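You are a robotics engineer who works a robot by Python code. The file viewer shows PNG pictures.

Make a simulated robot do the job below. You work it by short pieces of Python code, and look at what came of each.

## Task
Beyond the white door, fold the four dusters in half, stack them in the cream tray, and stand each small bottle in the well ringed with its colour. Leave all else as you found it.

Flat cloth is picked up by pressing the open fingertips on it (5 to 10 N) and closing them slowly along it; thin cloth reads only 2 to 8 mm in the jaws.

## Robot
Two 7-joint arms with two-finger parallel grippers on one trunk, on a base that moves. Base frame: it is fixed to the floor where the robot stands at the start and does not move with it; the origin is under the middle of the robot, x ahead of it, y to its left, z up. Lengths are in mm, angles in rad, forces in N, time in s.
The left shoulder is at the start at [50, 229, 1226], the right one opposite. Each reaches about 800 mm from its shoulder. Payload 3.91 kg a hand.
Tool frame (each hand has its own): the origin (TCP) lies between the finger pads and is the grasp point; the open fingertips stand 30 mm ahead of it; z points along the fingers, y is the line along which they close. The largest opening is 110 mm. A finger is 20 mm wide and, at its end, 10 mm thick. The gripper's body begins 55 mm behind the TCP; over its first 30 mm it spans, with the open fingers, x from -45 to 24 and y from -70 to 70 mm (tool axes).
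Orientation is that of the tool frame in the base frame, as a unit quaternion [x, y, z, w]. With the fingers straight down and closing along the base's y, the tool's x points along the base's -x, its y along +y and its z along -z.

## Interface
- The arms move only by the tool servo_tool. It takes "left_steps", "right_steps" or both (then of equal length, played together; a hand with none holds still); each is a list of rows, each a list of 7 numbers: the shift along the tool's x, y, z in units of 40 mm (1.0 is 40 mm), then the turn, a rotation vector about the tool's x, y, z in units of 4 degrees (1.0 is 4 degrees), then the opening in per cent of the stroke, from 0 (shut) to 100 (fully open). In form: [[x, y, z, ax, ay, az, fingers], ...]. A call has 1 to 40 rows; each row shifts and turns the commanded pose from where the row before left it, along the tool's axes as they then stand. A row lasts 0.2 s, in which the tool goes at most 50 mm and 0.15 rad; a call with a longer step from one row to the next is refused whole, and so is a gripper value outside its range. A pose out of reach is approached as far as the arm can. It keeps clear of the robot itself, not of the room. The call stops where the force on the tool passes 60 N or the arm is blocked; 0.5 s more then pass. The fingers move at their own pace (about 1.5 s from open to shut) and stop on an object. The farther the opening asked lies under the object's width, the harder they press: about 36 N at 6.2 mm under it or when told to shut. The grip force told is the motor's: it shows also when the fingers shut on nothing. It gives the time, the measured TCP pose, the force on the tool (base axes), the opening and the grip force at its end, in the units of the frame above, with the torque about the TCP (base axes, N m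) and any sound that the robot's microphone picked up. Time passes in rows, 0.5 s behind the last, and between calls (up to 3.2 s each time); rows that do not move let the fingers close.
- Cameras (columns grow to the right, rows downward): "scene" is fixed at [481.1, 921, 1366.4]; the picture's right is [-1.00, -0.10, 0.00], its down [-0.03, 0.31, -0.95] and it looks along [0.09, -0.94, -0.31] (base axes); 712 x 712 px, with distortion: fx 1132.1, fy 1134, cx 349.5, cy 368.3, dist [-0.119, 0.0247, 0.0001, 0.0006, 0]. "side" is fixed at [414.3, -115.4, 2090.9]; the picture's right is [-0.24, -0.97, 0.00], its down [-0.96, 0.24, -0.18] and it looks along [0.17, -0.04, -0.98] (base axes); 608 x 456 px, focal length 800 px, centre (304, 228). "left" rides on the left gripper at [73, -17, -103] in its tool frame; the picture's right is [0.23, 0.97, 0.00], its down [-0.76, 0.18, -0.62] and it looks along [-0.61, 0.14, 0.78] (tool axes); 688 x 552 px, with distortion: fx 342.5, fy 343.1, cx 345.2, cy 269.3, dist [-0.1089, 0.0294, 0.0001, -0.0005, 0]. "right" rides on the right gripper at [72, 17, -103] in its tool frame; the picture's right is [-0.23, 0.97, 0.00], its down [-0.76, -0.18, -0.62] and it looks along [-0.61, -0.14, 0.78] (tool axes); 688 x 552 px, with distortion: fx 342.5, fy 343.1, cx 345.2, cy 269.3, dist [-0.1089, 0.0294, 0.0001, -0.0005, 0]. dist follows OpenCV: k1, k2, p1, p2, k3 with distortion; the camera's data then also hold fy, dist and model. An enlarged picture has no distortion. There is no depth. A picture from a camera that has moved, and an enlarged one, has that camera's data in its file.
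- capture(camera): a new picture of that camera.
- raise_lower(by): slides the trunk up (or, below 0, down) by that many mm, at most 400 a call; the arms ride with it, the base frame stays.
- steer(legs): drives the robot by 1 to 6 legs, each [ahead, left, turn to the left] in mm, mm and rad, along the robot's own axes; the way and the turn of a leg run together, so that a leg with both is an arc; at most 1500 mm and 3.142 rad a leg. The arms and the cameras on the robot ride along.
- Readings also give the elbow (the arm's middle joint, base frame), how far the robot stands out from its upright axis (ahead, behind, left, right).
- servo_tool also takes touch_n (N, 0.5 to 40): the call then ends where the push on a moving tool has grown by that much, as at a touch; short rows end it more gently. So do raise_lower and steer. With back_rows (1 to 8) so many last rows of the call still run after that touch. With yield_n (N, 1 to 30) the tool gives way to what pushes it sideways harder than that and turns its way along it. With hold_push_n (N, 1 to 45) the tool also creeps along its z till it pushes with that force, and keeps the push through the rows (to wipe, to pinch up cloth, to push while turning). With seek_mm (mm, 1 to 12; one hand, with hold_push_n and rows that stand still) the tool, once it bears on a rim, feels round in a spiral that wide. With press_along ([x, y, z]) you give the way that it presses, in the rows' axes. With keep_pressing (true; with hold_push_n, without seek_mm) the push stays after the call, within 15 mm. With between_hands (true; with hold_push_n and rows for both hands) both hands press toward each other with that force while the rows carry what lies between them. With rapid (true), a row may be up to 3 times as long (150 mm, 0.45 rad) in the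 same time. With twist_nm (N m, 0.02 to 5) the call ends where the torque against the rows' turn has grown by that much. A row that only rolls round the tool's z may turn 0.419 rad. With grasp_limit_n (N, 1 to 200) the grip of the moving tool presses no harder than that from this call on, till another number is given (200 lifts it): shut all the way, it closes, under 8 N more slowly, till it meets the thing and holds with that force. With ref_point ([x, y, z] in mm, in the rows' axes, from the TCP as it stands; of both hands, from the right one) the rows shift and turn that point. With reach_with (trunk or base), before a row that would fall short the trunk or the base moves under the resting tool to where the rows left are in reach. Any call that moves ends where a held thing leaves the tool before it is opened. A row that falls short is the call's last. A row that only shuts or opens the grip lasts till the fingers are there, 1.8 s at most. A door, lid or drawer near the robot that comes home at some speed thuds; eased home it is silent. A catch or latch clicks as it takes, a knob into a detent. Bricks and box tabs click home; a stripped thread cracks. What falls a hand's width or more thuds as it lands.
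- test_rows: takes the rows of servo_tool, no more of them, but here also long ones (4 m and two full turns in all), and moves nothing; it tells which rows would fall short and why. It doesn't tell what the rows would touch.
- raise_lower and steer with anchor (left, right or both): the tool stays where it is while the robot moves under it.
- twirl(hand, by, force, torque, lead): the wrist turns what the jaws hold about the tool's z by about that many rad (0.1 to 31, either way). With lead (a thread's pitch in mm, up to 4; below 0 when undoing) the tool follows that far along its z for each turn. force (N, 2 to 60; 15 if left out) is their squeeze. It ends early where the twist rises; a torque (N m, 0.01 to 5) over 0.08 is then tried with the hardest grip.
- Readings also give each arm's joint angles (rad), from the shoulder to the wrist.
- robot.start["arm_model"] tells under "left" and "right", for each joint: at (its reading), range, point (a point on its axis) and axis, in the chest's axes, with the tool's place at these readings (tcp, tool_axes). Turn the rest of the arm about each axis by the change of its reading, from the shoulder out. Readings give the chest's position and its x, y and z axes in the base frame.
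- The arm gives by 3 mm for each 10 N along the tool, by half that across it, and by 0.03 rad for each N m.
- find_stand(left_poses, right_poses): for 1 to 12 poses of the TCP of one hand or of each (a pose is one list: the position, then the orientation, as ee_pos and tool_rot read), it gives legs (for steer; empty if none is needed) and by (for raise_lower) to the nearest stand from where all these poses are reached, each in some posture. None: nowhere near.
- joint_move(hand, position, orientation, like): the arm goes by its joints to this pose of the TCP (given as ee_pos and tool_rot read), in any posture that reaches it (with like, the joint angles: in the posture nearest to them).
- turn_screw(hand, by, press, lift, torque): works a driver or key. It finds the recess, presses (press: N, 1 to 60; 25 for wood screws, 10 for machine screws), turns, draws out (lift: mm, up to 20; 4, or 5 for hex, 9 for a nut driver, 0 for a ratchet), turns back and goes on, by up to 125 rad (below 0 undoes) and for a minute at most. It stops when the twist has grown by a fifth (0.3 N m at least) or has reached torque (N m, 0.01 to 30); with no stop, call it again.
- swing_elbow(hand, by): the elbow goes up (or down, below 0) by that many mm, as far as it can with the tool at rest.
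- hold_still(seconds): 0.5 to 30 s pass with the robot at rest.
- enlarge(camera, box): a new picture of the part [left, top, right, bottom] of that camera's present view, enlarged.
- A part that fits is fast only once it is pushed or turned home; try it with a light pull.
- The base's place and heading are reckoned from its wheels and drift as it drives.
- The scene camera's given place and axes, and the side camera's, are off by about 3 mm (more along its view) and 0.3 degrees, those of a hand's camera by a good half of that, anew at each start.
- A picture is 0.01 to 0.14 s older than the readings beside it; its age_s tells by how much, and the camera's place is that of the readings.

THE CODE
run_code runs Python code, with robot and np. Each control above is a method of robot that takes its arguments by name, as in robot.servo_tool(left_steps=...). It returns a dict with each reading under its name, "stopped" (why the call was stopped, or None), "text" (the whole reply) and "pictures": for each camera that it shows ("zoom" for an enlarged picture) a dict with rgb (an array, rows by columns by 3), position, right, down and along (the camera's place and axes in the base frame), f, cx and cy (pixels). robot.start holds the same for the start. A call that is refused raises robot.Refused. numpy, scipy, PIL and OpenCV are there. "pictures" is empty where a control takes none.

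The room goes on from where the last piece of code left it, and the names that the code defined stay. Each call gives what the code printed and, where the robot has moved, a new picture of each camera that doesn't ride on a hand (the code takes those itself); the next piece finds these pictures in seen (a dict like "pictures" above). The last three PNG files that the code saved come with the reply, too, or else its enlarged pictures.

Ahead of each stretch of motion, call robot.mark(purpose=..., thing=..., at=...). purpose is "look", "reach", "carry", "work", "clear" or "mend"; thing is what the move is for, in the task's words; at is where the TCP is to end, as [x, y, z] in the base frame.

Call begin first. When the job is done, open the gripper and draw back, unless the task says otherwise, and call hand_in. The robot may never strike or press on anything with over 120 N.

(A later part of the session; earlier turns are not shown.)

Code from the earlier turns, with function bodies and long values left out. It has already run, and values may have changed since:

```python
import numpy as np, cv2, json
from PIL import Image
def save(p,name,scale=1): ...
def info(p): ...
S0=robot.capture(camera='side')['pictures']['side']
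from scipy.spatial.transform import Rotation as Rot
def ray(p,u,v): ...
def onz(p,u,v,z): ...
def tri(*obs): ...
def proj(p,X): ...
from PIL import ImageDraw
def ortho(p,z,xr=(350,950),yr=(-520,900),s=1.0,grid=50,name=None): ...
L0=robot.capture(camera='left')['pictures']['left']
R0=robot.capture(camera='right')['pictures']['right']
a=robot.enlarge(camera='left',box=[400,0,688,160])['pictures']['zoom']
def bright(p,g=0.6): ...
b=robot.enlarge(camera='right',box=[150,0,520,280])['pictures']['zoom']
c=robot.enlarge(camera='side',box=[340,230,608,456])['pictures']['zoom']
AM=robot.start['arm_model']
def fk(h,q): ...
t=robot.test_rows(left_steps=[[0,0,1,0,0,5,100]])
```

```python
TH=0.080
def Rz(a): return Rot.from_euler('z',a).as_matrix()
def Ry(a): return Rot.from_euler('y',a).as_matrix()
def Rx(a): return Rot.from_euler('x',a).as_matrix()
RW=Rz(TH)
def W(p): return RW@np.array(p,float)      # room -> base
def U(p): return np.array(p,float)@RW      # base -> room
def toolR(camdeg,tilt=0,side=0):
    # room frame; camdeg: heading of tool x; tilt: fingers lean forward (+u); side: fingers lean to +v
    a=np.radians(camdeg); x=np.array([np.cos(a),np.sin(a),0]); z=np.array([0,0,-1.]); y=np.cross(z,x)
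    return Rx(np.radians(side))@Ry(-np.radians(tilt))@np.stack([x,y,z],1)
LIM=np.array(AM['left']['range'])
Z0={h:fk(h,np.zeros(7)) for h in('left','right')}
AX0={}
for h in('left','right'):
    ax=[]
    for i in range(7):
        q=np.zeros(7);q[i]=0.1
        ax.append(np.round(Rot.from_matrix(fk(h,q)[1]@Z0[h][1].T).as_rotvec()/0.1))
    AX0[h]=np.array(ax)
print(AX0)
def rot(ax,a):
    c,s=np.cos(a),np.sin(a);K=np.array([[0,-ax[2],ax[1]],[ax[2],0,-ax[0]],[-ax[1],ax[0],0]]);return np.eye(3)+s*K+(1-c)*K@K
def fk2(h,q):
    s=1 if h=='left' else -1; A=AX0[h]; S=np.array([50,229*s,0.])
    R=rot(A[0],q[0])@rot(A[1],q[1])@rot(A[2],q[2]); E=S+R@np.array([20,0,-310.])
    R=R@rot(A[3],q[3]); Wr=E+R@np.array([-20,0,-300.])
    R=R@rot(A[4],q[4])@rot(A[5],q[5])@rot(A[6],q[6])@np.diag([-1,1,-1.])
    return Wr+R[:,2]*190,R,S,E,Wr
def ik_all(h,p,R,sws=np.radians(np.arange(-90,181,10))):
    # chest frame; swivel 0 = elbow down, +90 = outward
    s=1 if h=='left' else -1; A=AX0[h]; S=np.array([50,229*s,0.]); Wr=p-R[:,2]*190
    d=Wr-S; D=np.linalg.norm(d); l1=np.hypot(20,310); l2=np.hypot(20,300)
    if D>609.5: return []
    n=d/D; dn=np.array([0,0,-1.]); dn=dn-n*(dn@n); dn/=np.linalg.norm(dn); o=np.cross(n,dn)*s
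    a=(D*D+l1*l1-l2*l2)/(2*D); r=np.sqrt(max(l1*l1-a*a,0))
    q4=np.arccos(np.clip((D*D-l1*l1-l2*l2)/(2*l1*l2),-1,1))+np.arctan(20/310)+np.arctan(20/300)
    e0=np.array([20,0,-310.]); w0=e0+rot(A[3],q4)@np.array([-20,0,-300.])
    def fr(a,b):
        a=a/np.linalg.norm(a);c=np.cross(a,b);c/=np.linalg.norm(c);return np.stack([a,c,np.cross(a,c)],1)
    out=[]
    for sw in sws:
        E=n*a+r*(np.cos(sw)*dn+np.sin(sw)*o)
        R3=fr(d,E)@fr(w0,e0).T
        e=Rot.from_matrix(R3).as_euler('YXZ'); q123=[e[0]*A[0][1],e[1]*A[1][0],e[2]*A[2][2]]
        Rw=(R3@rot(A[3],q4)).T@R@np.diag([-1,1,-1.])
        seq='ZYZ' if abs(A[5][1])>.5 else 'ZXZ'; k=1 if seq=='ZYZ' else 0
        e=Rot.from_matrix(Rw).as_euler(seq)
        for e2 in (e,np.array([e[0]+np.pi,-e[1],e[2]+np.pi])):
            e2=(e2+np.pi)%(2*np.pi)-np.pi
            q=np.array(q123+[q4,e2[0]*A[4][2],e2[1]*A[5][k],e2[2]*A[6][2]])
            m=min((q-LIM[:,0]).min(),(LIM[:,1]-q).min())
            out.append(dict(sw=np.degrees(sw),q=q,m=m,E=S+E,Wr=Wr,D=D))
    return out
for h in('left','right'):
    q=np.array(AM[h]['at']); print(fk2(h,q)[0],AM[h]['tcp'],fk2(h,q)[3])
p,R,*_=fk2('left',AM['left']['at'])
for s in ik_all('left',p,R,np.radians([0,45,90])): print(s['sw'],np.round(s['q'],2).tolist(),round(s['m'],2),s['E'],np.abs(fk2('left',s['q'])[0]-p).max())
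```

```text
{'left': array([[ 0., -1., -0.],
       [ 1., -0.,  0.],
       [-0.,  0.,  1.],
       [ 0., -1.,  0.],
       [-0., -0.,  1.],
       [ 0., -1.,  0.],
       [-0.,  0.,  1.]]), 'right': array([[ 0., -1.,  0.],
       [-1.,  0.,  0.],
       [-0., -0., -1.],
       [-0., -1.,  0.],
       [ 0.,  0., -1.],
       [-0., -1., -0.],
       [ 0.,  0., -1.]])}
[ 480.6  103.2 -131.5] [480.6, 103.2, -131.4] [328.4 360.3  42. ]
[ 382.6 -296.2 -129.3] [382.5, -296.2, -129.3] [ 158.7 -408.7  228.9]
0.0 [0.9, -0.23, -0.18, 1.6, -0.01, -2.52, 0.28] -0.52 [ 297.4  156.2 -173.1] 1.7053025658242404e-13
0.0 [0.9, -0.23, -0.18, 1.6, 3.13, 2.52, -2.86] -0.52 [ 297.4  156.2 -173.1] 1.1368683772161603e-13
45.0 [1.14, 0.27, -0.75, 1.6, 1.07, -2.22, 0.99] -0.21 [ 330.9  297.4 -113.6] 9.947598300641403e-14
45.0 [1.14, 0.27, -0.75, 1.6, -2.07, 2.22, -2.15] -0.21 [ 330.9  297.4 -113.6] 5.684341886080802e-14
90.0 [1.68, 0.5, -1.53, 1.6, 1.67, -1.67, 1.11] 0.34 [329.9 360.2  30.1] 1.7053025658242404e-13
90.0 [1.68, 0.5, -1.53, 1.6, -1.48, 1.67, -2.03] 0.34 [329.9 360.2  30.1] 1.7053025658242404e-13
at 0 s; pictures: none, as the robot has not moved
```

```python
def to_chest(st,p,R):
    u,v,psi,z=st; M=Rz(psi); return M.T@(np.array(p,float)-[u,v,z]),M.T@R
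def from_chest(st,p):
    u,v,psi,z=st; return Rz(psi)@p+[u,v,z]
def clear_pt(P):
    # room frame distance to right wall, door leaf (with handle), back wall
    dw=P[1]+497; db=862-P[0]
    dd=np.hypot(max(P[0]-392,0),max(615-P[1],0,P[1]-655))
    dh=np.linalg.norm([max(P[0]-360,200-P[0],0),max(550-P[1],0),max(P[2]-1100,950-P[2],0)])
    return min(dw,dd,db,dh)
def arm_clear(st,h,E,Wr):
    S=np.array([50,229 if h=='left' else -229,0.])
    pts=[S+(E-S)*t for t in np.linspace(0,1,8)]+[E+(Wr-E)*t for t in np.linspace(0,1,8)]
    return min(clear_pt(from_chest(st,p)) for p in pts)-62
def report(st,h,p,R,label=''):
    pc,Rc=to_chest(st,p,R); sols=ik_all(h,pc,Rc)
    if not sols: print(label,h,'OUT'); return
    txt=[]
    for flip in (1,-1):
        g=[s for s in sols if np.sign(s['q'][5])==flip and s['m']>0.08]
        ok=[s for s in g if arm_clear(st,h,s['E'],s['Wr'])>15]
        txt.append(f"j6{'+' if flip>0 else '-'}: lim {[int(round(s['sw'])) for s in g[:1]+g[-1:]]} free {[int(round(s['sw'])) for s in ok]}")
    print(label,h,'D',int(sols[0]['D']),' | '.join(txt))
for cam in (90,-90):
  print('== cam',cam)
  for st in [(170,200,0.2,1280),(220,220,0.1,1280)]:
    print(st)
    for lab,(u,v,z,t) in dict(blue=(551,247,875,0),blueup=(600,300,1060,20),yel=(553,530,875,0),yelup=(600,500,1060,20),tr1=(800,453,1060,30),tr2=(715,453,885,15)).items():
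        for h,dv in(('left',90),('right',-90)):
            report(st,h,(u,v+dv,z),toolR(cam,t),lab)
```

```text
== cam 90
(170, 200, 0.2, 1280)
blue left D 445 j6+: lim [30, 130] free [120, 130] | j6-: lim [-10, 130] free [-10, 0, 10, 120, 130]
blue right D 397 j6+: lim [30, 130] free [30, 40, 50, 60, 70, 80, 90, 100, 110, 120, 130] | j6-: lim [-20, 60] free [-20, 20, 30, 40, 50, 60]
blueup left D 366 j6+: lim [50, 120] free [] | j6-: lim [50, 140] free []
blueup right D 353 j6+: lim [70, 140] free [70, 80, 90, 100, 110, 120, 130, 140] | j6-: lim [100, 140] free [100, 110, 120, 130, 140]
yel left D 474 j6+: lim [-40, 130] free [-40, -30] | j6-: lim [-40, 130] free [-40, -30]
yel right D 579 j6+: lim [] free [] | j6-: lim [] free []
yelup left D 395 j6+: lim [30, 120] free [] | j6-: lim [30, 120] free []
yelup right D 505 j6+: lim [50, 130] free [50, 60, 70, 80, 90, 100, 110, 120, 130] | j6-: lim [] free []
tr1 left D 545 j6+: lim [20, 130] free [] | j6-: lim [-30, 130] free [-30, -20, -10, 0]
tr1 right D 582 j6+: lim [50, 140] free [50, 60, 70, 80, 90, 100, 110, 120, 130, 140] | j6-: lim [30, 140] free [30, 40, 50, 60, 70, 80, 90, 100, 110, 120, 130, 140]
tr2 left D 546 j6+: lim [-40, 130] free [-40, -30] | j6-: lim [-40, 130] free [-40, -30, -20, -10]
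tr2 right D 590 j6+: lim [40, 130] free [40, 50, 60, 70, 80, 90, 100, 110, 120, 130] | j6-: lim [30, 130] free [30, 40, 50, 60, 70, 80, 90, 100, 110, 120, 130]
(220, 220, 0.1, 1280)
blue left D 390 j6+: lim [30, 80] free [] | j6-: lim [-20, 130] free [-20, 110, 120, 130]
blue right D 372 j6+: lim [30, 130] free [30, 40, 50, 60, 70, 80, 90, 100, 110, 120, 130] | j6-: lim [-20, 130] free [-20, 20, 30, 40, 50, 110, 120, 130]
blueup left D 297 j6+: lim [60, 80] free [] | j6-: lim [60, 130] free []
blueup right D 325 j6+: lim [70, 150] free [70, 80, 90, 100, 110, 120, 130, 140, 150] | j6-: lim [90, 150] free [90, 100, 110, 120, 130, 140, 150]
yel left D 409 j6+: lim [-30, 120] free [-30] | j6-: lim [-30, 120] free [-30, -20]
yel right D 556 j6+: lim [] free [] | j6-: lim [] free []
yelup left D 321 j6+: lim [40, 100] free [] | j6-: lim [40, 100] free []
yelup right D 480 j6+: lim [60, 120] free [60, 70, 80, 90, 100, 110, 120] | j6-: lim [90, 120] free [90, 100, 110, 120]
tr1 left D 470 j6+: lim [20, 130] free [] | j6-: lim [-30, 130] free [-30, -20, -10, 0]
tr1 right D 554 j6+: lim [50, 140] free [50, 60, 70, 80, 90, 100, 110, 120, 130, 140] | j6-: lim [30, 90] free [30, 40, 50, 60, 70, 80, 90]
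tr2 left D 477 j6+: lim [30, 130] free [] | j6-: lim [-30, 130] free [-30, -20, -10]
tr2 right D 563 j6+: lim [40, 120] free [40, 50, 60, 70, 80, 90, 100, 110, 120] | j6-: lim [20, 80] free [20, 30, 40, 50, 60, 70, 80]
== cam -90
(170, 200, 0.2, 1280)
blue left D 445 j6+: lim [30, 130] free [120, 130] | j6-: lim [-10, 130] free [-10, 0, 10, 120, 130]
blue right D 397 j6+: lim [30, 60] free [30, 40, 50, 60] | j6-: lim [-20, 130] free [-20, 20, 30, 40, 50, 60, 70, 80, 90, 100, 110, 120, 130]
blueup left D 366 j6+: lim [50, 140] free [] | j6-: lim [50, 120] free []
blueup right D 353 j6+: lim [100, 140] free [100, 110, 120, 130, 140] | j6-: lim [70, 140] free [70, 80, 90, 100, 110, 120, 130, 140]
yel left D 474 j6+: lim [-40, 130] free [-40, -30] | j6-: lim [-40, 130] free [-40, -30]
yel right D 579 j6+: lim [] free [] | j6-: lim [] free []
yelup left D 395 j6+: lim [30, 120] free [] | j6-: lim [30, 120] free []
yelup right D 505 j6+: lim [] free [] | j6-: lim [50, 130] free [50, 60, 70, 80, 90, 100, 110, 120, 130]
tr1 left D 545 j6+: lim [20, 130] free [] | j6-: lim [-30, 130] free [-30, -20, -10, 0]
tr1 right D 582 j6+: lim [50, 140] free [50, 60, 70, 80, 90, 100, 110, 120, 130, 140] | j6-: lim [30, 140] free [30, 40, 50, 60, 70, 80, 90, 100, 110, 120, 130, 140]
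tr2 left D 546 j6+: lim [-40, 130] free [-40, -30] | j6-: lim [-40, 130] free [-40, -30, -20, -10]
tr2 right D 590 j6+: lim [40, 130] free [40, 50, 60, 70, 80, 90, 100, 110, 120, 130] | j6-: lim [30, 130] free [30, 40, 50, 60, 70, 80, 90, 100, 110, 120, 130]
(220, 220, 0.1, 1280)
blue left D 390 j6+: lim [30, 130] free [110, 120, 130] | j6-: lim [-20, 80] free [-20]
blue right D 372 j6+: lim [30, 130] free [30, 40, 50, 110, 120, 130] | j6-: lim [-20, 130] free [-20, 20, 30, 40, 50, 60, 70, 80, 90, 100, 110, 120, 130]
blueup left D 297 j6+: lim [60, 130] free [] | j6-: lim [60, 80] free []
blueup right D 325 j6+: lim [90, 150] free [90, 100, 110, 120, 130, 140, 150] | j6-: lim [70, 150] free [70, 80, 90, 100, 110, 120, 130, 140, 150]
yel left D 409 j6+: lim [-30, 120] free [-30] | j6-: lim [-30, 120] free [-30, -20]
yel right D 556 j6+: lim [] free [] | j6-: lim [] free []
yelup left D 321 j6+: lim [40, 100] free [] | j6-: lim [40, 100] free []
yelup right D 480 j6+: lim [90, 120] free [90, 100, 110, 120] | j6-: lim [60, 120] free [60, 70, 80, 90, 100, 110, 120]
tr1 left D 470 j6+: lim [20, 130] free [] | j6-: lim [-30, 130] free [-30, -20, -10, 0]
tr1 right D 554 j6+: lim [50, 90] free [50, 60, 70, 80, 90] | j6-: lim [30, 140] free [30, 40, 50, 60, 70, 80, 90, 100, 110, 120, 130, 140]
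tr2 left D 477 j6+: lim [30, 130] free [] | j6-: lim [-30, 130] free [-30, -20, -10]
tr2 right D 563 j6+: lim [40, 80] free [40, 50, 60, 70, 80] | j6-: lim [20, 120] free [20, 30, 40, 50, 60, 70, 80, 90, 100, 110, 120]
at 0 s; pictures: none, as the robot has not moved
```

```python
import itertools
def elbow_circle(st,h,Wr,sws):
    s=1 if h=='left' else -1; S=from_chest(st,np.array([50,229*s,0.])); d=Wr-S; D=np.linalg.norm(d)
    l1=np.hypot(20,310); l2=np.hypot(20,300)
    n=d/D; dn=np.array([0,0,-1.]); dn=dn-n*(dn@n); dn/=np.linalg.norm(dn); o=np.cross(n,dn)*s
    a=(D*D+l1*l1-l2*l2)/(2*D); r=np.sqrt(max(l1*l1-a*a,0))
    return S,D,S+n*a+r*(np.cos(sws)[:,None]*dn+np.sin(sws)[:,None]*o)
def clear_pts(P):
    dw=P[...,1]+497; db=862-P[...,0]
    dd=np.hypot(np.maximum(P[...,0]-392,0),np.maximum(np.maximum(615-P[...,1],0),P[...,1]-655))
    dh=np.sqrt(np.maximum(np.maximum(P[...,0]-360,200-P[...,0]),0)**2+np.maximum(550-P[...,1],0)**2+np.maximum(np.maximum(P[...,2]-1100,950-P[...,2]),0)**2)
    return np.minimum(np.minimum(dw,db),np.minimum(dd,dh))
def worst(st,h,tip,R,sws=np.radians(np.arange(30,131,20))):
    Wr=np.array(tip,float)-R[:,2]*220; S,D,E=elbow_circle(st,h,Wr,sws); t=np.linspace(0,1,8)[:,None,None]
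    P=np.concatenate([S+(E-S)*t,E+(Wr-E)*t]); return D,clear_pts(P).min(0)-62
poses=[((770,1050),20),((815,965),30),((815,1000),30),((712,855),15),((712,890),15),((700,960),15)]
Rs={t:toolR(-90,t) for t in (0,10,15,20,30)}
for umax in (150,200,250,300):
    best=[]
    for v,psi,z in itertools.product(range(0,260,20),np.radians(range(0,61,5)),(1130,1200,1270)):
      for u in (umax,umax-25):
        st=(u,v,psi,z); c=1e9;Dm=0
        for (pu,pz),t in poses:
            D,cl=worst(st,'left',(pu,453+90,pz),Rs[t]); c=min(c,cl.min()); Dm=max(Dm,D)
            D,cl=worst(st,'right',(pu,453-90,pz),Rs[t]); Dm=max(Dm,D)
            if Dm>598: break
        if Dm<=598: best.append((round(c),u,v,round(np.degrees(psi)),z,round(Dm)))
    best.sort(reverse=True); print(umax,best[:5])
```

```text
150 [(-62, 150, 240, 20, 1200, 592), (-62, 150, 240, 20, 1130, 594), (-62, 150, 240, 15, 1270, 582), (-62, 150, 240, 15, 1200, 572), (-62, 150, 240, 15, 1130, 574)]
200 [(-45, 175, 140, 20, 1270, 598), (-46, 200, 140, 25, 1270, 594), (-48, 200, 120, 20, 1270, 593), (-51, 200, 100, 25, 1200, 598), (-62, 200, 240, 30, 1270, 593)]
250 [(-6, 250, 60, 30, 1270, 598), (-12, 250, 40, 30, 1200, 598), (-22, 250, 60, 25, 1270, 592), (-23, 250, 80, 30, 1270, 589), (-24, 225, 80, 25, 1270, 592)]
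300 [(21, 300, 20, 35, 1270, 594), (17, 275, 20, 30, 1270, 597), (12, 300, 0, 35, 1200, 595), (6, 300, 20, 30, 1270, 589), (2, 300, 40, 35, 1270, 584)]
at 0 s; pictures: none, as the robot has not moved
```

```python
ST={'r':robot.start}
def upd(r,show=True):
    if 'left_ee_pos' in r or 'right_ee_pos' in r:
        ST['r']={**ST['r'],**r}
    if show: status(r)
    return r
def pose(h):
    r=ST['r']; return U(r[h+'_ee_pos']),RW.T@Rot.from_quat(r[h+'_tool_rot']).as_matrix()
def stand():
    r=ST['r']; c=U(r['chest position']); return (c[0],c[1],r['robot x, y, heading'][2]-TH,c[2])
def swivel(h):
    st=stand(); p,R=pose(h); Wr=p-R[:,2]*190
    S,D,E=elbow_circle(st,h,Wr,np.radians(np.arange(-180,180,1.))); e=U(ST['r'][h+'_elbow'])
    return int(np.argmin(np.linalg.norm(E-e,axis=1))-180),int(D)
def status(r=None):
    if r is not None and r.get('stopped'): print('STOPPED:',r['stopped'])
    if r is not None:
        known=('time_s','left_','right_','trunk travel','robot x','stands out','chest')
        for l in r['text'].split('\n'):
            if not l.startswith(known): print('  >',l)
    s=ST['r']; st=stand(); print('t',s['time_s'],'stand',np.round(st[:2],1),round(np.degrees(st[2]),1),round(st[3]),s['stands out'])
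    for h in('left','right'):
        p,R=pose(h); print(' ',h,'tcp',p,'tip',p+30*R[:,2],'z',np.round(R[:,2],3).tolist(),'F',U(s[h+'_wrist_force']),'open',s[h+'_opening'],s[h+'_gripper_force'],'\n     elbow',U(s[h+'_elbow']),'sw,D',swivel(h),np.round(s[h+'_joint angles'],2).tolist())
def quat(Rr): return Rot.from_matrix(RW@Rr).as_quat().tolist()
def pick_q(st,h,p,R,sw,flip=-1):
    pc,Rc=to_chest(st,p,R); s=[s for s in ik_all(h,pc,Rc,np.radians([sw])) if np.sign(s['q'][5])==flip]
    if not s: return None
    s=s[0]; s['Eroom']=from_chest(st,s['E']); s['clear']=arm_clear(st,h,s['E'],s['Wr']); return s
def tipP(tip,R): return np.array(tip,float)-30*R[:,2]
CAM={'left':90,'right':-90}; SG={'left':1,'right':-1}
def table(st,lab,u,v,z,t,half=90):
    for h in('left','right'):
        R=toolR(CAM[h],t); out=[]
        for sw in (0,15,30,45,60):
            s=pick_q(st,h,tipP((u,v+SG[h]*half,z),R),R,sw)
            out.append('OUT' if s is None else f"{sw}: m{s['m']:.2f} c{s['clear']:.0f}")
        print(lab,h,None if s is None else int(s['D']),' | '.join(out))
Pb=(70,160,np.radians(12),1275); T=(200,170,np.radians(14),1275)
table(Pb,'hover',551,247,990,20);table(Pb,'pinch',551,247,847,0);table(Pb,'up',640,290,1050,30)
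table(T,'a',770,453,1050,30);table(T,'b',815,453,965,30);table(T,'c',712,453,855,15);table(T,'d',700,453,960,20)
status()
```

```text
hover left 415 0: m0.07 c111 | 15: m0.08 c60 | 30: m0.14 c7 | 45: m0.24 c-38 | 60: m0.38 c-37
hover right 382 0: m-0.04 c324 | 15: m-0.06 c324 | 30: m-0.02 c324 | 45: m0.07 c324 | 60: m0.20 c307
pinch left 525 0: m0.23 c109 | 15: m0.25 c76 | 30: m0.30 c39 | 45: m0.39 c8 | 60: m0.50 c-15
pinch right 485 0: m0.15 c249 | 15: m0.17 c249 | 30: m0.23 c249 | 45: m0.33 c249 | 60: m0.45 c249
up left 460 0: m0.24 c100 | 15: m0.25 c49 | 30: m0.31 c0 | 45: m0.40 c-36 | 60: m0.52 c-8
up right 444 0: m0.13 c270 | 15: m0.10 c270 | 30: m0.11 c270 | 45: m0.16 c270 | 60: m0.26 c270
a left 488 0: m0.29 c30 | 15: m0.33 c-10 | 30: m0.41 c-35 | 45: m0.52 c-44 | 60: m0.65 c-62
a right 538 0: m-0.08 c140 | 15: m0.04 c140 | 30: m0.15 c140 | 45: m0.23 c140 | 60: m0.30 c140
b left 543 0: m0.42 c35 | 15: m0.55 c5 | 30: m0.67 c-18 | 45: m0.78 c-18 | 60: m0.87 c-31
b right 581 0: m-0.05 c95 | 15: m0.04 c95 | 30: m0.12 c95 | 45: m0.18 c95 | 60: m0.22 c95
c left 525 0: m0.43 c31 | 15: m0.51 c-9 | 30: m0.56 c-47 | 45: m0.64 c-62 | 60: m0.75 c-61
c right 573 0: m-0.02 c145 | 15: m0.07 c145 | 30: m0.15 c145 | 45: m0.20 c145 | 60: m0.24 c145
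d left 466 0: m0.22 c27 | 15: m0.26 c-23 | 30: m0.34 c-62 | 45: m0.45 c-62 | 60: m0.58 c-62
d right 526 0: m-0.04 c175 | 15: m0.08 c175 | 30: m0.18 c175 | 45: m0.27 c175 | 60: m0.32 c175
t 0.0 stand [-0.1  0. ] -4.6 1226 [530.0, 300.0, 420.0, 480.0]
  left tcp [ 487.3   64.5 1094.5] tip [ 487.2   64.7 1064.5] z [-0.003, 0.008, -1.0] F [0. 0. 0.] open 110.0 0.1 
     elbow [ 355.6  332.8 1268. ] sw,D (93, 453) [1.72, 0.5, -1.59, 1.6, -1.44, 1.62, -2.04]
  right tcp [ 357.5 -325.8 1096.6] tip [ 357.8 -325.7 1066.6] z [0.008, 0.003, -1.0] F [0. 0. 0.] open 110.0 0.0 
     elbow [ 125.9 -420.7 1455. ] sw,D (142, 343) [-0.36, 2.51, 0.17, 2.08, 2.3, -0.92, 0.53]
at 0 s; pictures: none, as the robot has not moved
```

```python
def leg_to(target,st=None):
    st=stand() if st is None else st
    d=Rz(st[2]).T@np.array([target[0]-st[0],target[1]-st[1],0]); th=target[2]-st[2]
    if abs(th)<1e-4: A=np.eye(2)
    else: A=np.array([[np.sin(th),-(1-np.cos(th))],[1-np.cos(th),np.sin(th)]])/th
    a=np.linalg.solve(A,d[:2]); return [float(a[0]),float(a[1]),float(th)]
def mark(purpose,thing,at): robot.mark(purpose=purpose,thing=thing,at=[round(float(x),1) for x in W(at)])
mark('reach','blue duster',(551,337,877))
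leg=leg_to((70,130,np.radians(5))); print(leg)
r=upd(robot.steer(legs=[leg]))
print(r['pictures'].keys())
L1=robot.capture(camera='left')['pictures']['left']; R1=robot.capture(camera='right')['pictures']['right']
save(bright(L1,.75),'left.png'); save(bright(R1,.75),'right.png')
```

```text
[70.65384361783204, 129.88782693326255, 0.16726646259971648]
t 1.9 stand [ 69.3 129.1] 5.4 1226 [530.0, 300.0, 420.0, 480.0]
  left tcp [ 537.8  277.9 1094.7] tip [ 537.7  278.1 1064.7] z [-0.004, 0.006, -1.0] F [-0.2 -0.1  0. ] open 110.0 0.1 
     elbow [ 361.8  519.7 1267.9] sw,D (93, 453) [1.72, 0.5, -1.59, 1.6, -1.44, 1.62, -2.04]
  right tcp [ 478.7 -129.2 1097. ] tip [ 478.9 -129.  1067. ] z [0.006, 0.004, -1.0] F [ 0.1 -0.5  0. ] open 110.0 0.1 
     elbow [ 266.9 -262.2 1455.3] sw,D (142, 344) [-0.37, 2.51, 0.17, 2.08, 2.3, -0.92, 0.53]
dict_keys([])
at 2 s; pictures: scene, side, left.png, right.png
```

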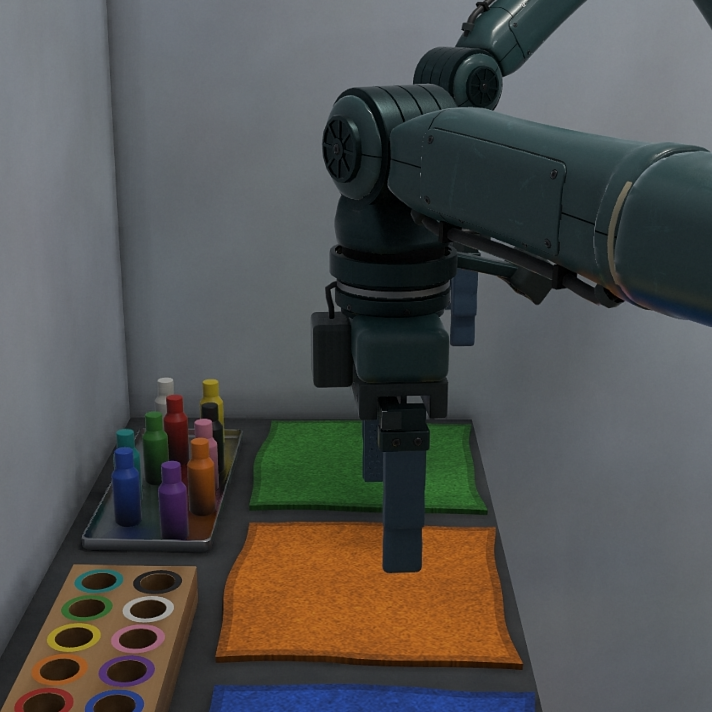

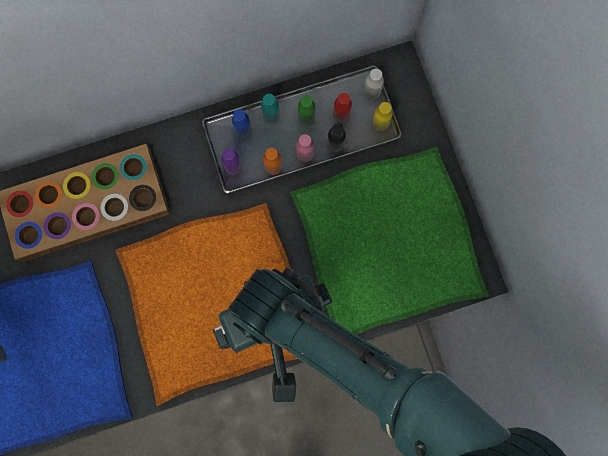

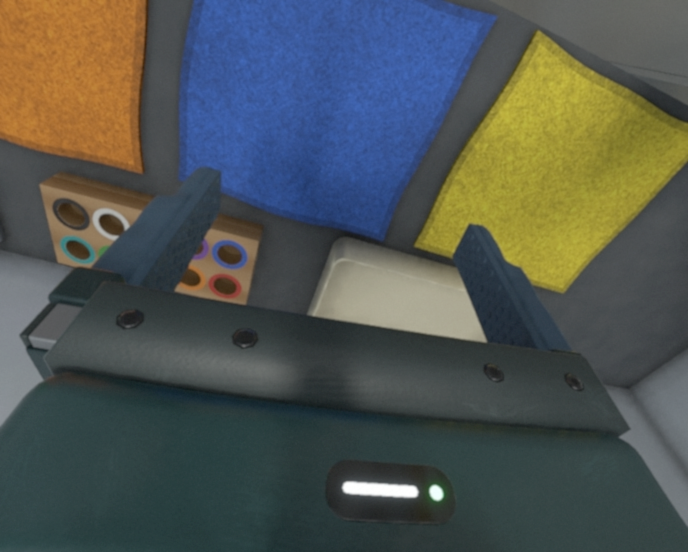

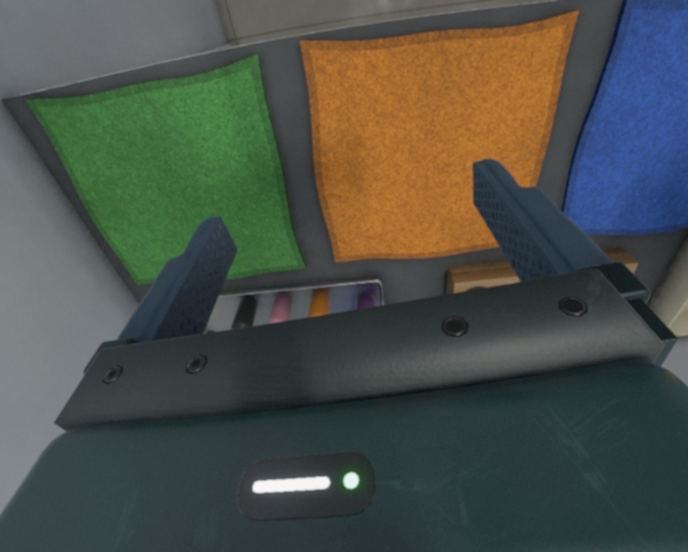

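```python
def sim_joint(h,q0,q1,n=11,st=None):
    st=st or stand(); p0=from_chest(st,fk2(h,q0)[0]); p1=from_chest(st,fk2(h,q1)[0])
    for t in np.linspace(0,1,n):
        q=np.array(q0)*(1-t)+np.array(q1)*t; p,R,S,E,Wr=fk2(h,q); P=from_chest(st,p)
        s=np.clip((P-p0)@(p1-p0)/((p1-p0)@(p1-p0)),0,1)
        print(f'{t:.1f}','tcp',P,'off',int(np.linalg.norm(P-p0-s*(p1-p0))),'E',from_chest(st,E),'W',from_chest(st,Wr),'c',int(arm_clear(st,h,E,Wr)))
st=stand()
Rl=toolR(-90,10,42); pl=np.array([480,-50,1200.])+190*Rl[:,2]
for sw in (20,45,70):
  for fl in (-1,1):
    s=pick_q(st,'right',pl,Rl,sw,fl); print(sw,np.round(s['q'],2).tolist(),round(s['m'],2))
s=pick_q(st,'right',pl,Rl,45,-1)
sim_joint('right',ST['r']['right_joint angles'],s['q'])
for cam in (90,-90):
    Rh=toolR(cam,25); ph=tipP((600,337,1000),Rh)
    s=pick_q(st,'left',ph,Rh,10,-1); print(cam,np.round(s['q'],2).tolist(),round(s['m'],2))
    sim_joint('left',ST['r']['left_joint angles'],s['q'])
```

```text
20 [0.52, 0.28, -0.22, 2.08, 1.04, -1.82, -0.61] 0.19
20 [0.52, 0.28, -0.22, 2.08, -2.1, 1.82, 2.54] 0.19
45 [0.66, 0.62, -0.52, 2.08, 1.26, -1.47, -0.45] 0.43
45 [0.66, 0.62, -0.52, 2.08, -1.88, 1.47, 2.69] 0.31
70 [1.02, 0.9, -1.0, 2.08, 1.45, -1.1, -0.37] 0.43
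70 [1.02, 0.9, -1.0, 2.08, -1.69, 1.1, 2.77] 0.23
0.0 tcp [ 478.1 -129.5 1096.1] off 0 E [ 266.5 -262.6 1454.7] W [ 477.3 -130.1 1286.1] c 172
0.1 tcp [ 478.2 -163.4 1100.7] off 34 E [ 236.7 -310.8 1426.8] W [ 468.2 -176.4 1290. ] c 124
0.2 tcp [ 475.6 -187.  1094.7] off 57 E [ 211.8 -350.2 1386.9] W [ 458.1 -213.3 1282. ] c 84
0.3 tcp [ 473.7 -197.9 1080.7] off 70 E [ 194.5 -379.  1337.5] W [ 450.1 -238.3 1264.8] c 55
0.4 tcp [ 474.7 -194.7 1062.2] off 73 E [ 187.  -396.2 1282.1] W [ 446.5 -249.8 1241.8] c 38
0.5 tcp [ 479.7 -177.1 1043.4] off 71 E [ 190.3 -400.8 1224.6] W [ 448.3 -246.7 1217.4] c 34
0.6 tcp [ 488.2 -145.7 1028.4] off 70 E [ 204.1 -392.9 1169. ] W [ 454.9 -229.3 1195.8] c 42
0.7 tcp [ 498.6 -102.3 1020.8] off 70 E [ 227.5 -372.7 1119.2] W [ 464.7 -198.6 1181. ] c 62
0.8 tcp [ 508.3  -49.  1023.1] off 60 E [ 258.1 -341.2 1078.6] W [ 474.5 -156.6 1176. ] c 93
0.9 tcp [ 514.2   11.2 1036.6] off 36 E [ 293.1 -299.7 1049.7] W [ 480.9 -106.  1182.3] c 135
1.0 tcp [ 513.    75.2 1060.9] off 0 E [ 328.9 -250.  1034. ] W [ 480.  -50. 1200.] c 184
90 [0.65, 0.04, -0.24, 1.8, 0.14, -1.98, -1.38] 0.03
0.0 tcp [ 537.9  277.5 1094.8] off 0 E [ 362.   518.9 1268.1] W [ 538.7  276.2 1284.8] c 34
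0.1 tcp [ 529.3  163.5 1114.1] off 115 E [ 371.7  506.8 1240.9] W [ 530.2  254.5 1280.9] c 46
0.2 tcp [ 520.5   78.7 1177.3] off 215 E [ 377.9  494.5 1212.3] W [ 522.1  239.2 1279. ] c 58
0.3 tcp [ 527.3   41.6 1263.1] off 289 E [ 380.6  482.  1182.8] W [ 515.3  230.7 1278.2] c 47
0.4 tcp [ 557.2   56.  1340.9] off 331 E [ 379.6  469.2 1152.9] W [ 510.5  228.9 1277.4] c 36
0.5 tcp [ 605.8  110.8 1382. ] off 338 E [ 374.8  456.3 1123. ] W [ 507.9  233.7 1275.2] c 35
0.6 tcp [ 657.6  185.  1369.9] off 313 E [ 366.4  443.2 1093.5] W [ 507.3  244.9 1270.2] c 45
0.7 tcp [ 692.5  255.8 1306.7] off 263 E [ 354.3  429.9 1065.1] W [ 508.2  261.6 1261. ] c 58
0.8 tcp [ 694.6  306.5 1210.7] off 196 E [ 338.7  416.4 1038. ] W [ 509.4  283.3 1246.6] c 71
0.9 tcp [ 657.6  331.7 1109.2] off 105 E [ 319.7  402.8 1012.9] W [ 509.6  308.8 1226.1] c 85
1.0 tcp [ 587.3  337.  1027.2] off 0 E [297.6 389.  990. ] W [ 507.   337.  1199.4] c 99
-90 [0.65, 0.04, -0.24, 1.8, 0.14, -1.98, 1.77] 0.03
0.0 tcp [ 537.9  277.5 1094.8] off 0 E [ 362.   518.9 1268.1] W [ 538.7  276.2 1284.8] c 34
0.1 tcp [ 529.3  163.5 1114.1] off 115 E [ 371.7  506.8 1240.9] W [ 530.2  254.5 1280.9] c 46
0.2 tcp [ 520.5   78.7 1177.3] off 215 E [ 377.9  494.5 1212.3] W [ 522.1  239.2 1279. ] c 58
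0.3 tcp [ 527.3   41.6 1263.1] off 289 E [ 380.6  482.  1182.8] W [ 515.3  230.7 1278.2] c 47
0.4 tcp [ 557.2   56.  1340.9] off 331 E [ 379.6  469.2 1152.9] W [ 510.5  228.9 1277.4] c 36
0.5 tcp [ 605.8  110.8 1382. ] off 338 E [ 374.8  456.3 1123. ] W [ 507.9  233.7 1275.2] c 35
0.6 tcp [ 657.6  185.  1369.9] off 313 E [ 366.4  443.2 1093.5] W [ 507.3  244.9 1270.2] c 45
0.7 tcp [ 692.5  255.8 1306.7] off 263 E [ 354.3  429.9 1065.1] W [ 508.2  261.6 1261. ] c 58
0.8 tcp [ 694.6  306.5 1210.7] off 196 E [ 338.7  416.4 1038. ] W [ 509.4  283.3 1246.6] c 71
0.9 tcp [ 657.6  331.7 1109.2] off 105 E [ 319.7  402.8 1012.9] W [ 509.6  308.8 1226.1] c 85
1.0 tcp [ 587.3  337.  1027.2] off 0 E [297.6 389.  990. ] W [ 507.   337.  1199.4] c 99
at 2 s; pictures: none, as the robot has not moved
```

```python
s=pick_q(stand(),'right',pl,Rl,45,-1)
mark('reach','blue duster',pl)
r=upd(robot.joint_move(hand='right',position=W(pl).tolist(),orientation=quat(Rl),like=s['q'].tolist()))
R2=robot.capture(camera='right')['pictures']['right']; save(bright(R2,.7),'right.png',1.5)
```

```text
t 6.4 stand [ 69.9 129.6] 5.4 1225 [530.0, 300.0, 420.0, 510.0]
  left tcp [ 538.4  278.9 1094.6] tip [ 538.3  279.  1064.6] z [-0.004, 0.006, -1.0] F [-0.1  0.1 -0.1] open 110.0 0.0 
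     elbow [ 361.8  519.7 1267.9] sw,D (93, 453) [1.72, 0.5, -1.59, 1.6, -1.44, 1.63, -2.04]
  right tcp [ 512.9   74.8 1061.1] tip [ 518.    94.6 1039.1] z [0.168, 0.657, -0.735] F [-0.3  0.6  0.9] open 110.0 0.1 
     elbow [ 337.3 -284.  1078. ] sw,D (58, 343) [0.81, 0.78, -0.73, 2.08, 1.37, -1.28, -0.4]
at 6 s; pictures: scene, side, right.png
```

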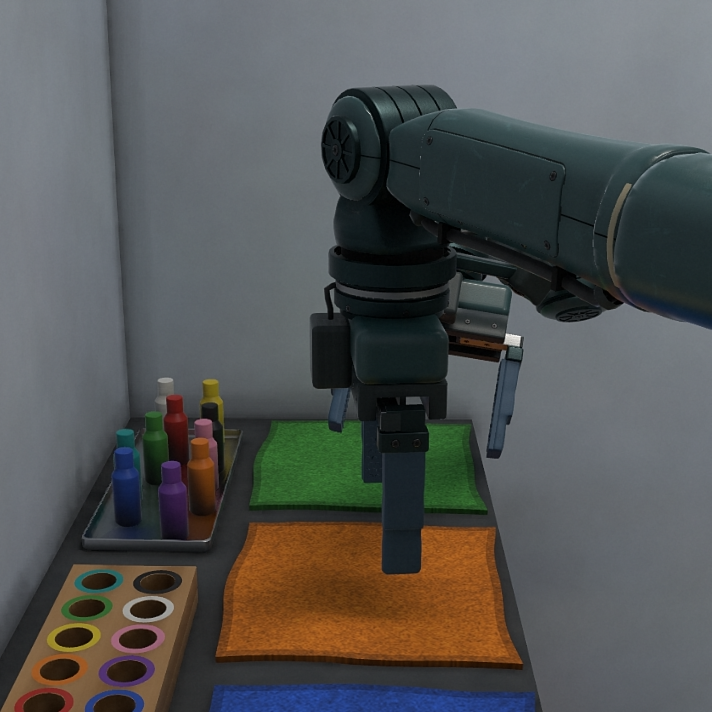

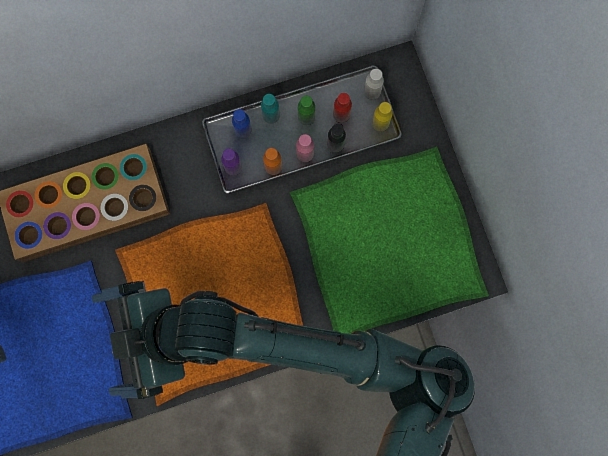

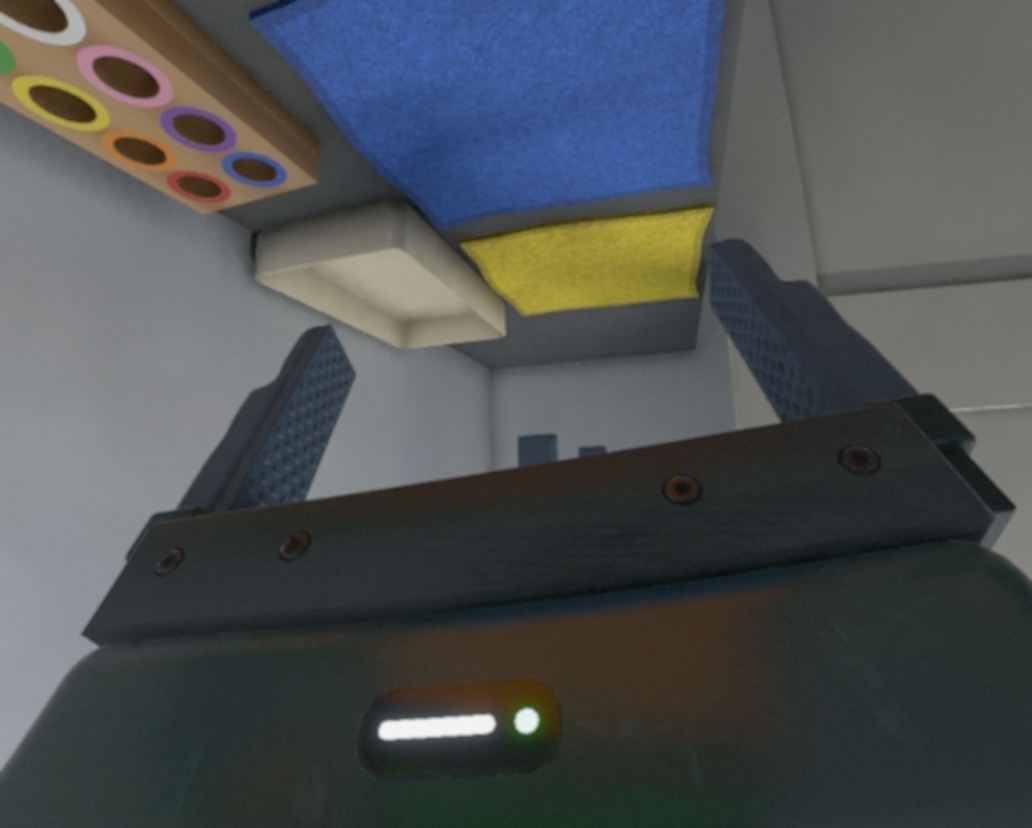

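```python
def plane(p,o,ex,ey,xr,yr,s=1.0,grid=50,name=None):
    # room-frame plane: point = o + a*ex + b*ey ; picture right = a from xr[0] to xr[1], down = b from yr[0] to yr[1]
    A=np.linspace(xr[0],xr[1],int(abs(xr[1]-xr[0])*s),endpoint=False); B=np.linspace(yr[0],yr[1],int(abs(yr[1]-yr[0])*s),endpoint=False)
    Bm,Am=np.meshgrid(B,A,indexing='ij')
    P=(np.array(o,float)+Am.reshape(-1,1)*np.array(ex)+Bm.reshape(-1,1)*np.array(ey))@RW.T
    uv=proj(p,P); d=P-p['position']; zz=d@p['along']; rr=np.hypot(d@p['right'],d@p['down'])/np.maximum(zz,1e-6)
    uv[(zz<=0)|(rr>1.7)]=-100
    im=cv2.remap(p['rgb'],uv[:,0].reshape(Am.shape).astype('f4'),uv[:,1].reshape(Am.shape).astype('f4'),cv2.INTER_CUBIC)
    I=Image.fromarray(im);D=ImageDraw.Draw(I,'RGBA')
    if grid:
      for x in range(int(np.ceil(min(xr)/grid)*grid),int(max(xr))+1,grid):
        u=abs(x-xr[0])*s;D.line([(u,0),(u,I.height)],fill=(255,255,255,70));D.text((u+2,2),str(x),fill=(255,80,80,255))
      for y in range(int(np.ceil(min(yr)/grid)*grid),int(max(yr))+1,grid):
        v=abs(y-yr[0])*s;D.line([(0,v),(I.width,v)],fill=(255,255,255,70));D.text((2,v-10),str(y),fill=(255,80,80,255))
    if name: I.save(name)
    return I
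def top(p,z,ur,vr,s=1.0,grid=50,name=None):
    return plane(p,(0,0,z),(0,1,0),(1,0,0),(vr[1],vr[0]),(ur[1],ur[0]),s,grid,name)
plane(bright(R2,.7),(0,615,0),(1,0,0),(0,0,1),(-400,600),(1400,300),0.9,name='o1.png')
zt=robot.enlarge(camera='right',box=[150,110,370,250])['pictures']['zoom']; save(bright(zt,.8),'zt.png')
zl=robot.enlarge(camera='left',box=[280,200,600,400])['pictures']['zoom']; save(bright(zl,.9),'zl.png')
```

```text
at 6 s; pictures: o1.png, zt.png, zl.png
```

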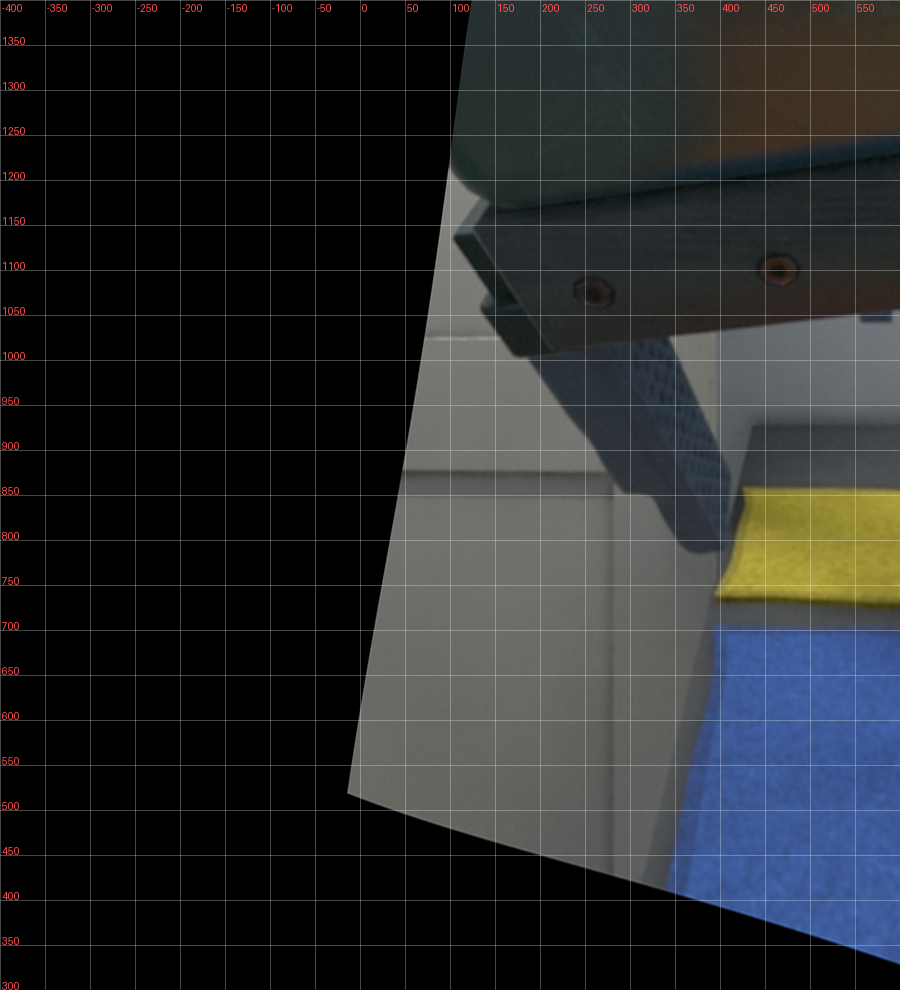

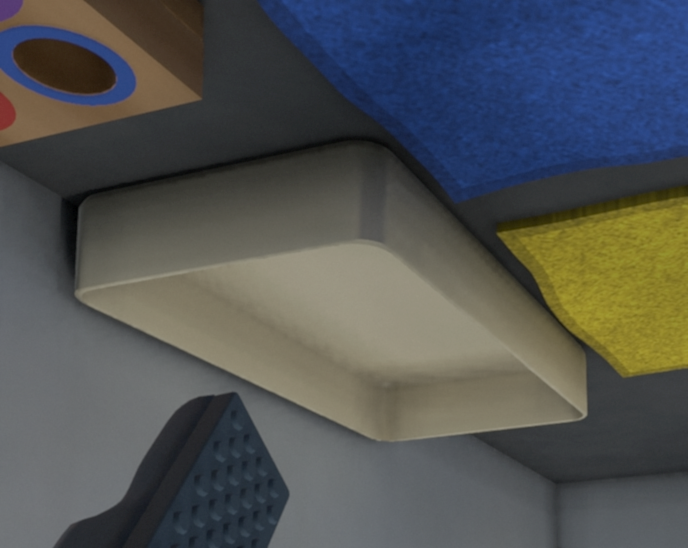

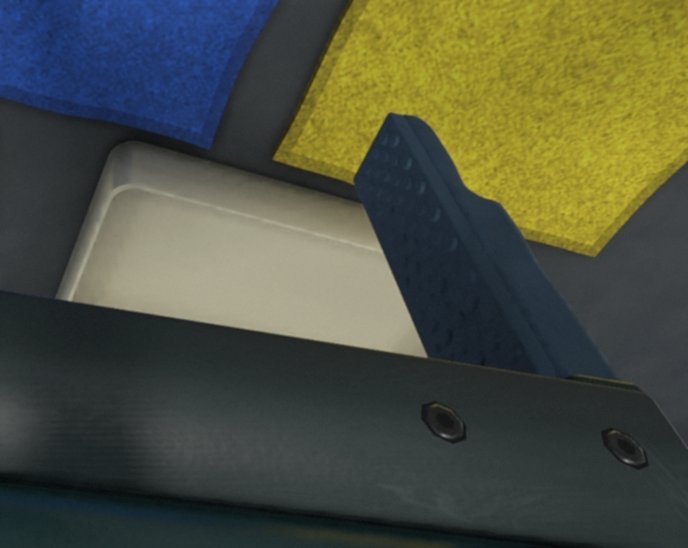

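```python
from scipy.spatial.transform import Slerp
from scipy.interpolate import PchipInterpolator
def rows_from(p0,R0,ps,Rs_,gs):
    rows=[];p,R=p0,R0
    for p1,R1,g in zip(ps,Rs_,gs):
        d=R.T@(p1-p); rv=Rot.from_matrix(R.T@R1).as_rotvec()
        rows.append([*(d/40).tolist(),*(np.degrees(rv)/4).tolist(),float(np.clip(g,0,100))]); p,R=p1,R1
    return rows
def ease(n,k=1.0):
    t=np.arange(1,n+1)/n; return (1-k)*t+k*(3*t*t-2*t**3)
def path(p0,R0,wps,n,k=0.6,ts=None,ref=0):
    # wps: list of (point,R); the point lies ref mm ahead of the TCP along the tool's z
    P=np.array([p0+ref*R0[:,2]]+[np.array(w[0],float) for w in wps]); RR=Rot.from_matrix(np.array([R0]+[w[1] for w in wps]))
    if ts is None:
        seg=np.maximum(np.linalg.norm(np.diff(P,axis=0),axis=1),300*(RR[:-1].inv()*RR[1:]).magnitude())+1e-6
        ts=np.r_[0,np.cumsum(seg)]/seg.sum()
    ts=np.array(ts,float); ts[-1]=1.0
    t=np.clip(ease(n,k),0,1); ps=PchipInterpolator(ts,P)(t); Rs_=Slerp(ts,RR)(t).as_matrix()
    return [p-ref*R[:,2] for p,R in zip(ps,Rs_)],list(Rs_)
def mkrows(h,wps,n,g,k=0.6,ts=None,ref=0):
    p0,R0=pose(h); ps,Rs_=path(p0,R0,wps,n,k,ts,ref)
    gs=[g]*n if np.isscalar(g) else list(g)
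    return rows_from(p0,R0,ps,Rs_,gs)
def still(n,g): return [[0,0,0,0,0,0,float(g)] for _ in range(n)]
def maxstep(rows): a=np.array(rows); return round(40*np.linalg.norm(a[:,:3],axis=1).max(),1),round(np.radians(4*np.linalg.norm(a[:,3:6],axis=1).max()),3)
def pct(mm): return mm/1.1
mark('reach','blue duster',(560,290,990))
r=upd(robot.raise_lower(by=45),False)
rows=mkrows('left',[((575,290,990),toolR(-90,15))],15,pct(50)); print(maxstep(rows))
print(robot.test_rows(left_steps=rows)['text'])
r=upd(robot.servo_tool(left_steps=rows,right_steps=still(15,pct(50))))
R3=robot.capture(camera='right')['pictures']['right']; save(bright(R3,.7),'right.png')
L3=robot.capture(camera='left')['pictures']['left']; save(bright(L3,.7),'left.png')
plane(bright(R3,.7),(0,615,0),(1,0,0),(0,0,1),(0,600),(1300,700),1.2,name='o1.png')
```

```text
(np.float64(13.3), np.float64(0.129))
every row is in reach
  > left joints allow a turn about the tool's z of: [2.618, -4.014]
  > right joints allow a turn about the tool's z of: [3.491, -2.618]
t 10.9 stand [ 70.1 129.8] 5.4 1272 [560.0, 300.0, 440.0, 510.0]
  left tcp [575.2 290.2 990.5] tip [583.  290.1 961.5] z [0.259, -0.004, -0.966] F [-0.4 -0.1  0.3] open 49.7 0.0 
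     elbow [ 356.5  531.1 1236.1] sw,D (94, 444) [1.45, 0.54, -1.72, 1.64, -1.92, 1.24, -0.49]
  right tcp [ 512.3   75.1 1105.7] tip [ 517.6   94.9 1083.8] z [0.174, 0.66, -0.731] F [-0.3  0.4  0.6] open 49.7 0.1 
     elbow [ 336.4 -285.8 1125.1] sw,D (58, 341) [0.81, 0.79, -0.74, 2.09, 1.36, -1.27, -0.4]
at 11 s; pictures: scene, side, right.png, left.png, o1.png
```

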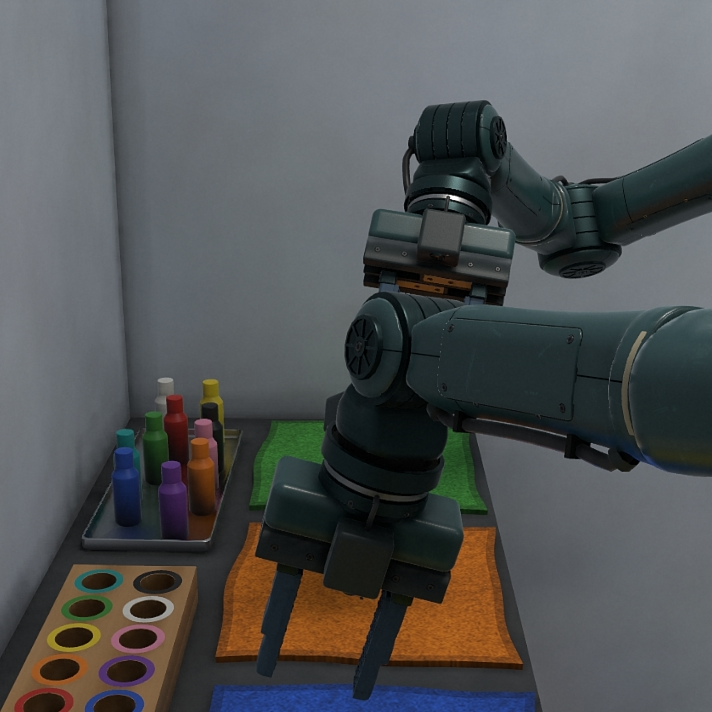

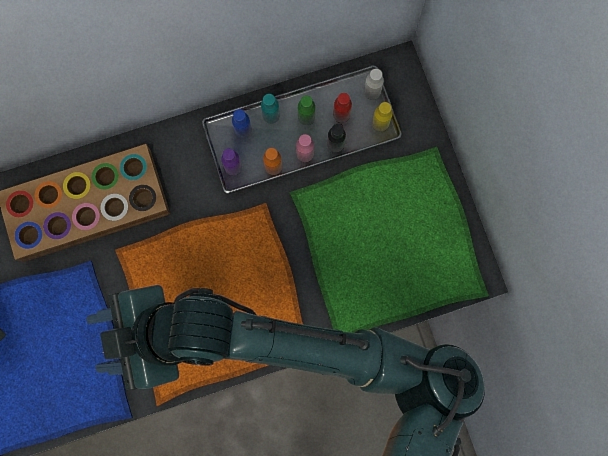

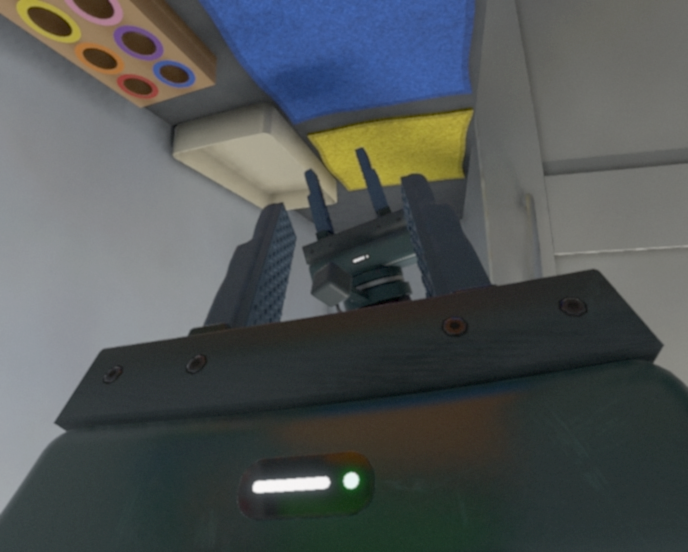

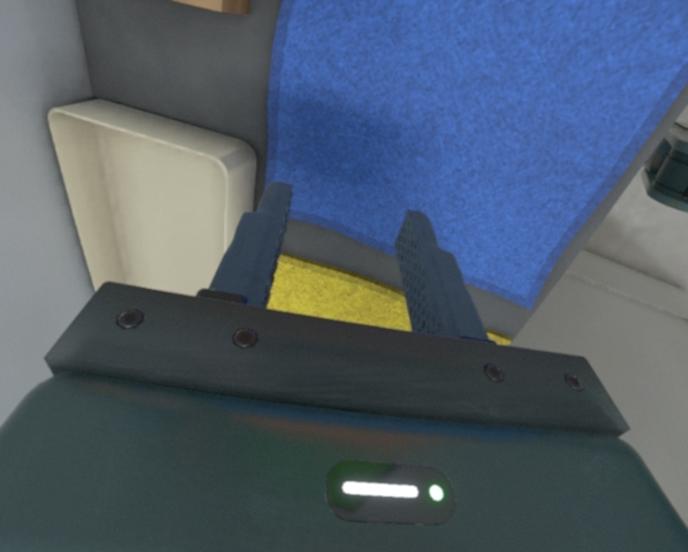

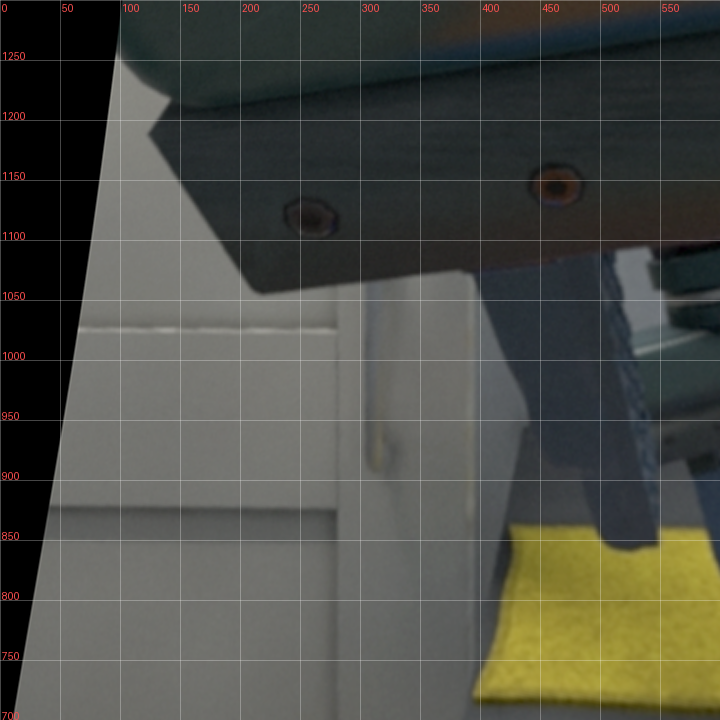

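```python
zh=robot.enlarge(camera='right',box=[470,160,600,300])['pictures']['zoom']; save(bright(zh,.8),'zh.png')
zb=robot.enlarge(camera='left',box=[520,60,688,320])['pictures']['zoom']; save(bright(zb,.7),'zb.png')
zt3=robot.enlarge(camera='left',box=[30,80,290,310])['pictures']['zoom']; save(zt3,'zt3.png')
print(U(R3['position']),U(L3['position']))
```

```text
[ 478.6  -44.4 1130.5] [ 564.4  216.9 1095.7]
at 11 s; pictures: zh.png, zb.png, zt3.png
```

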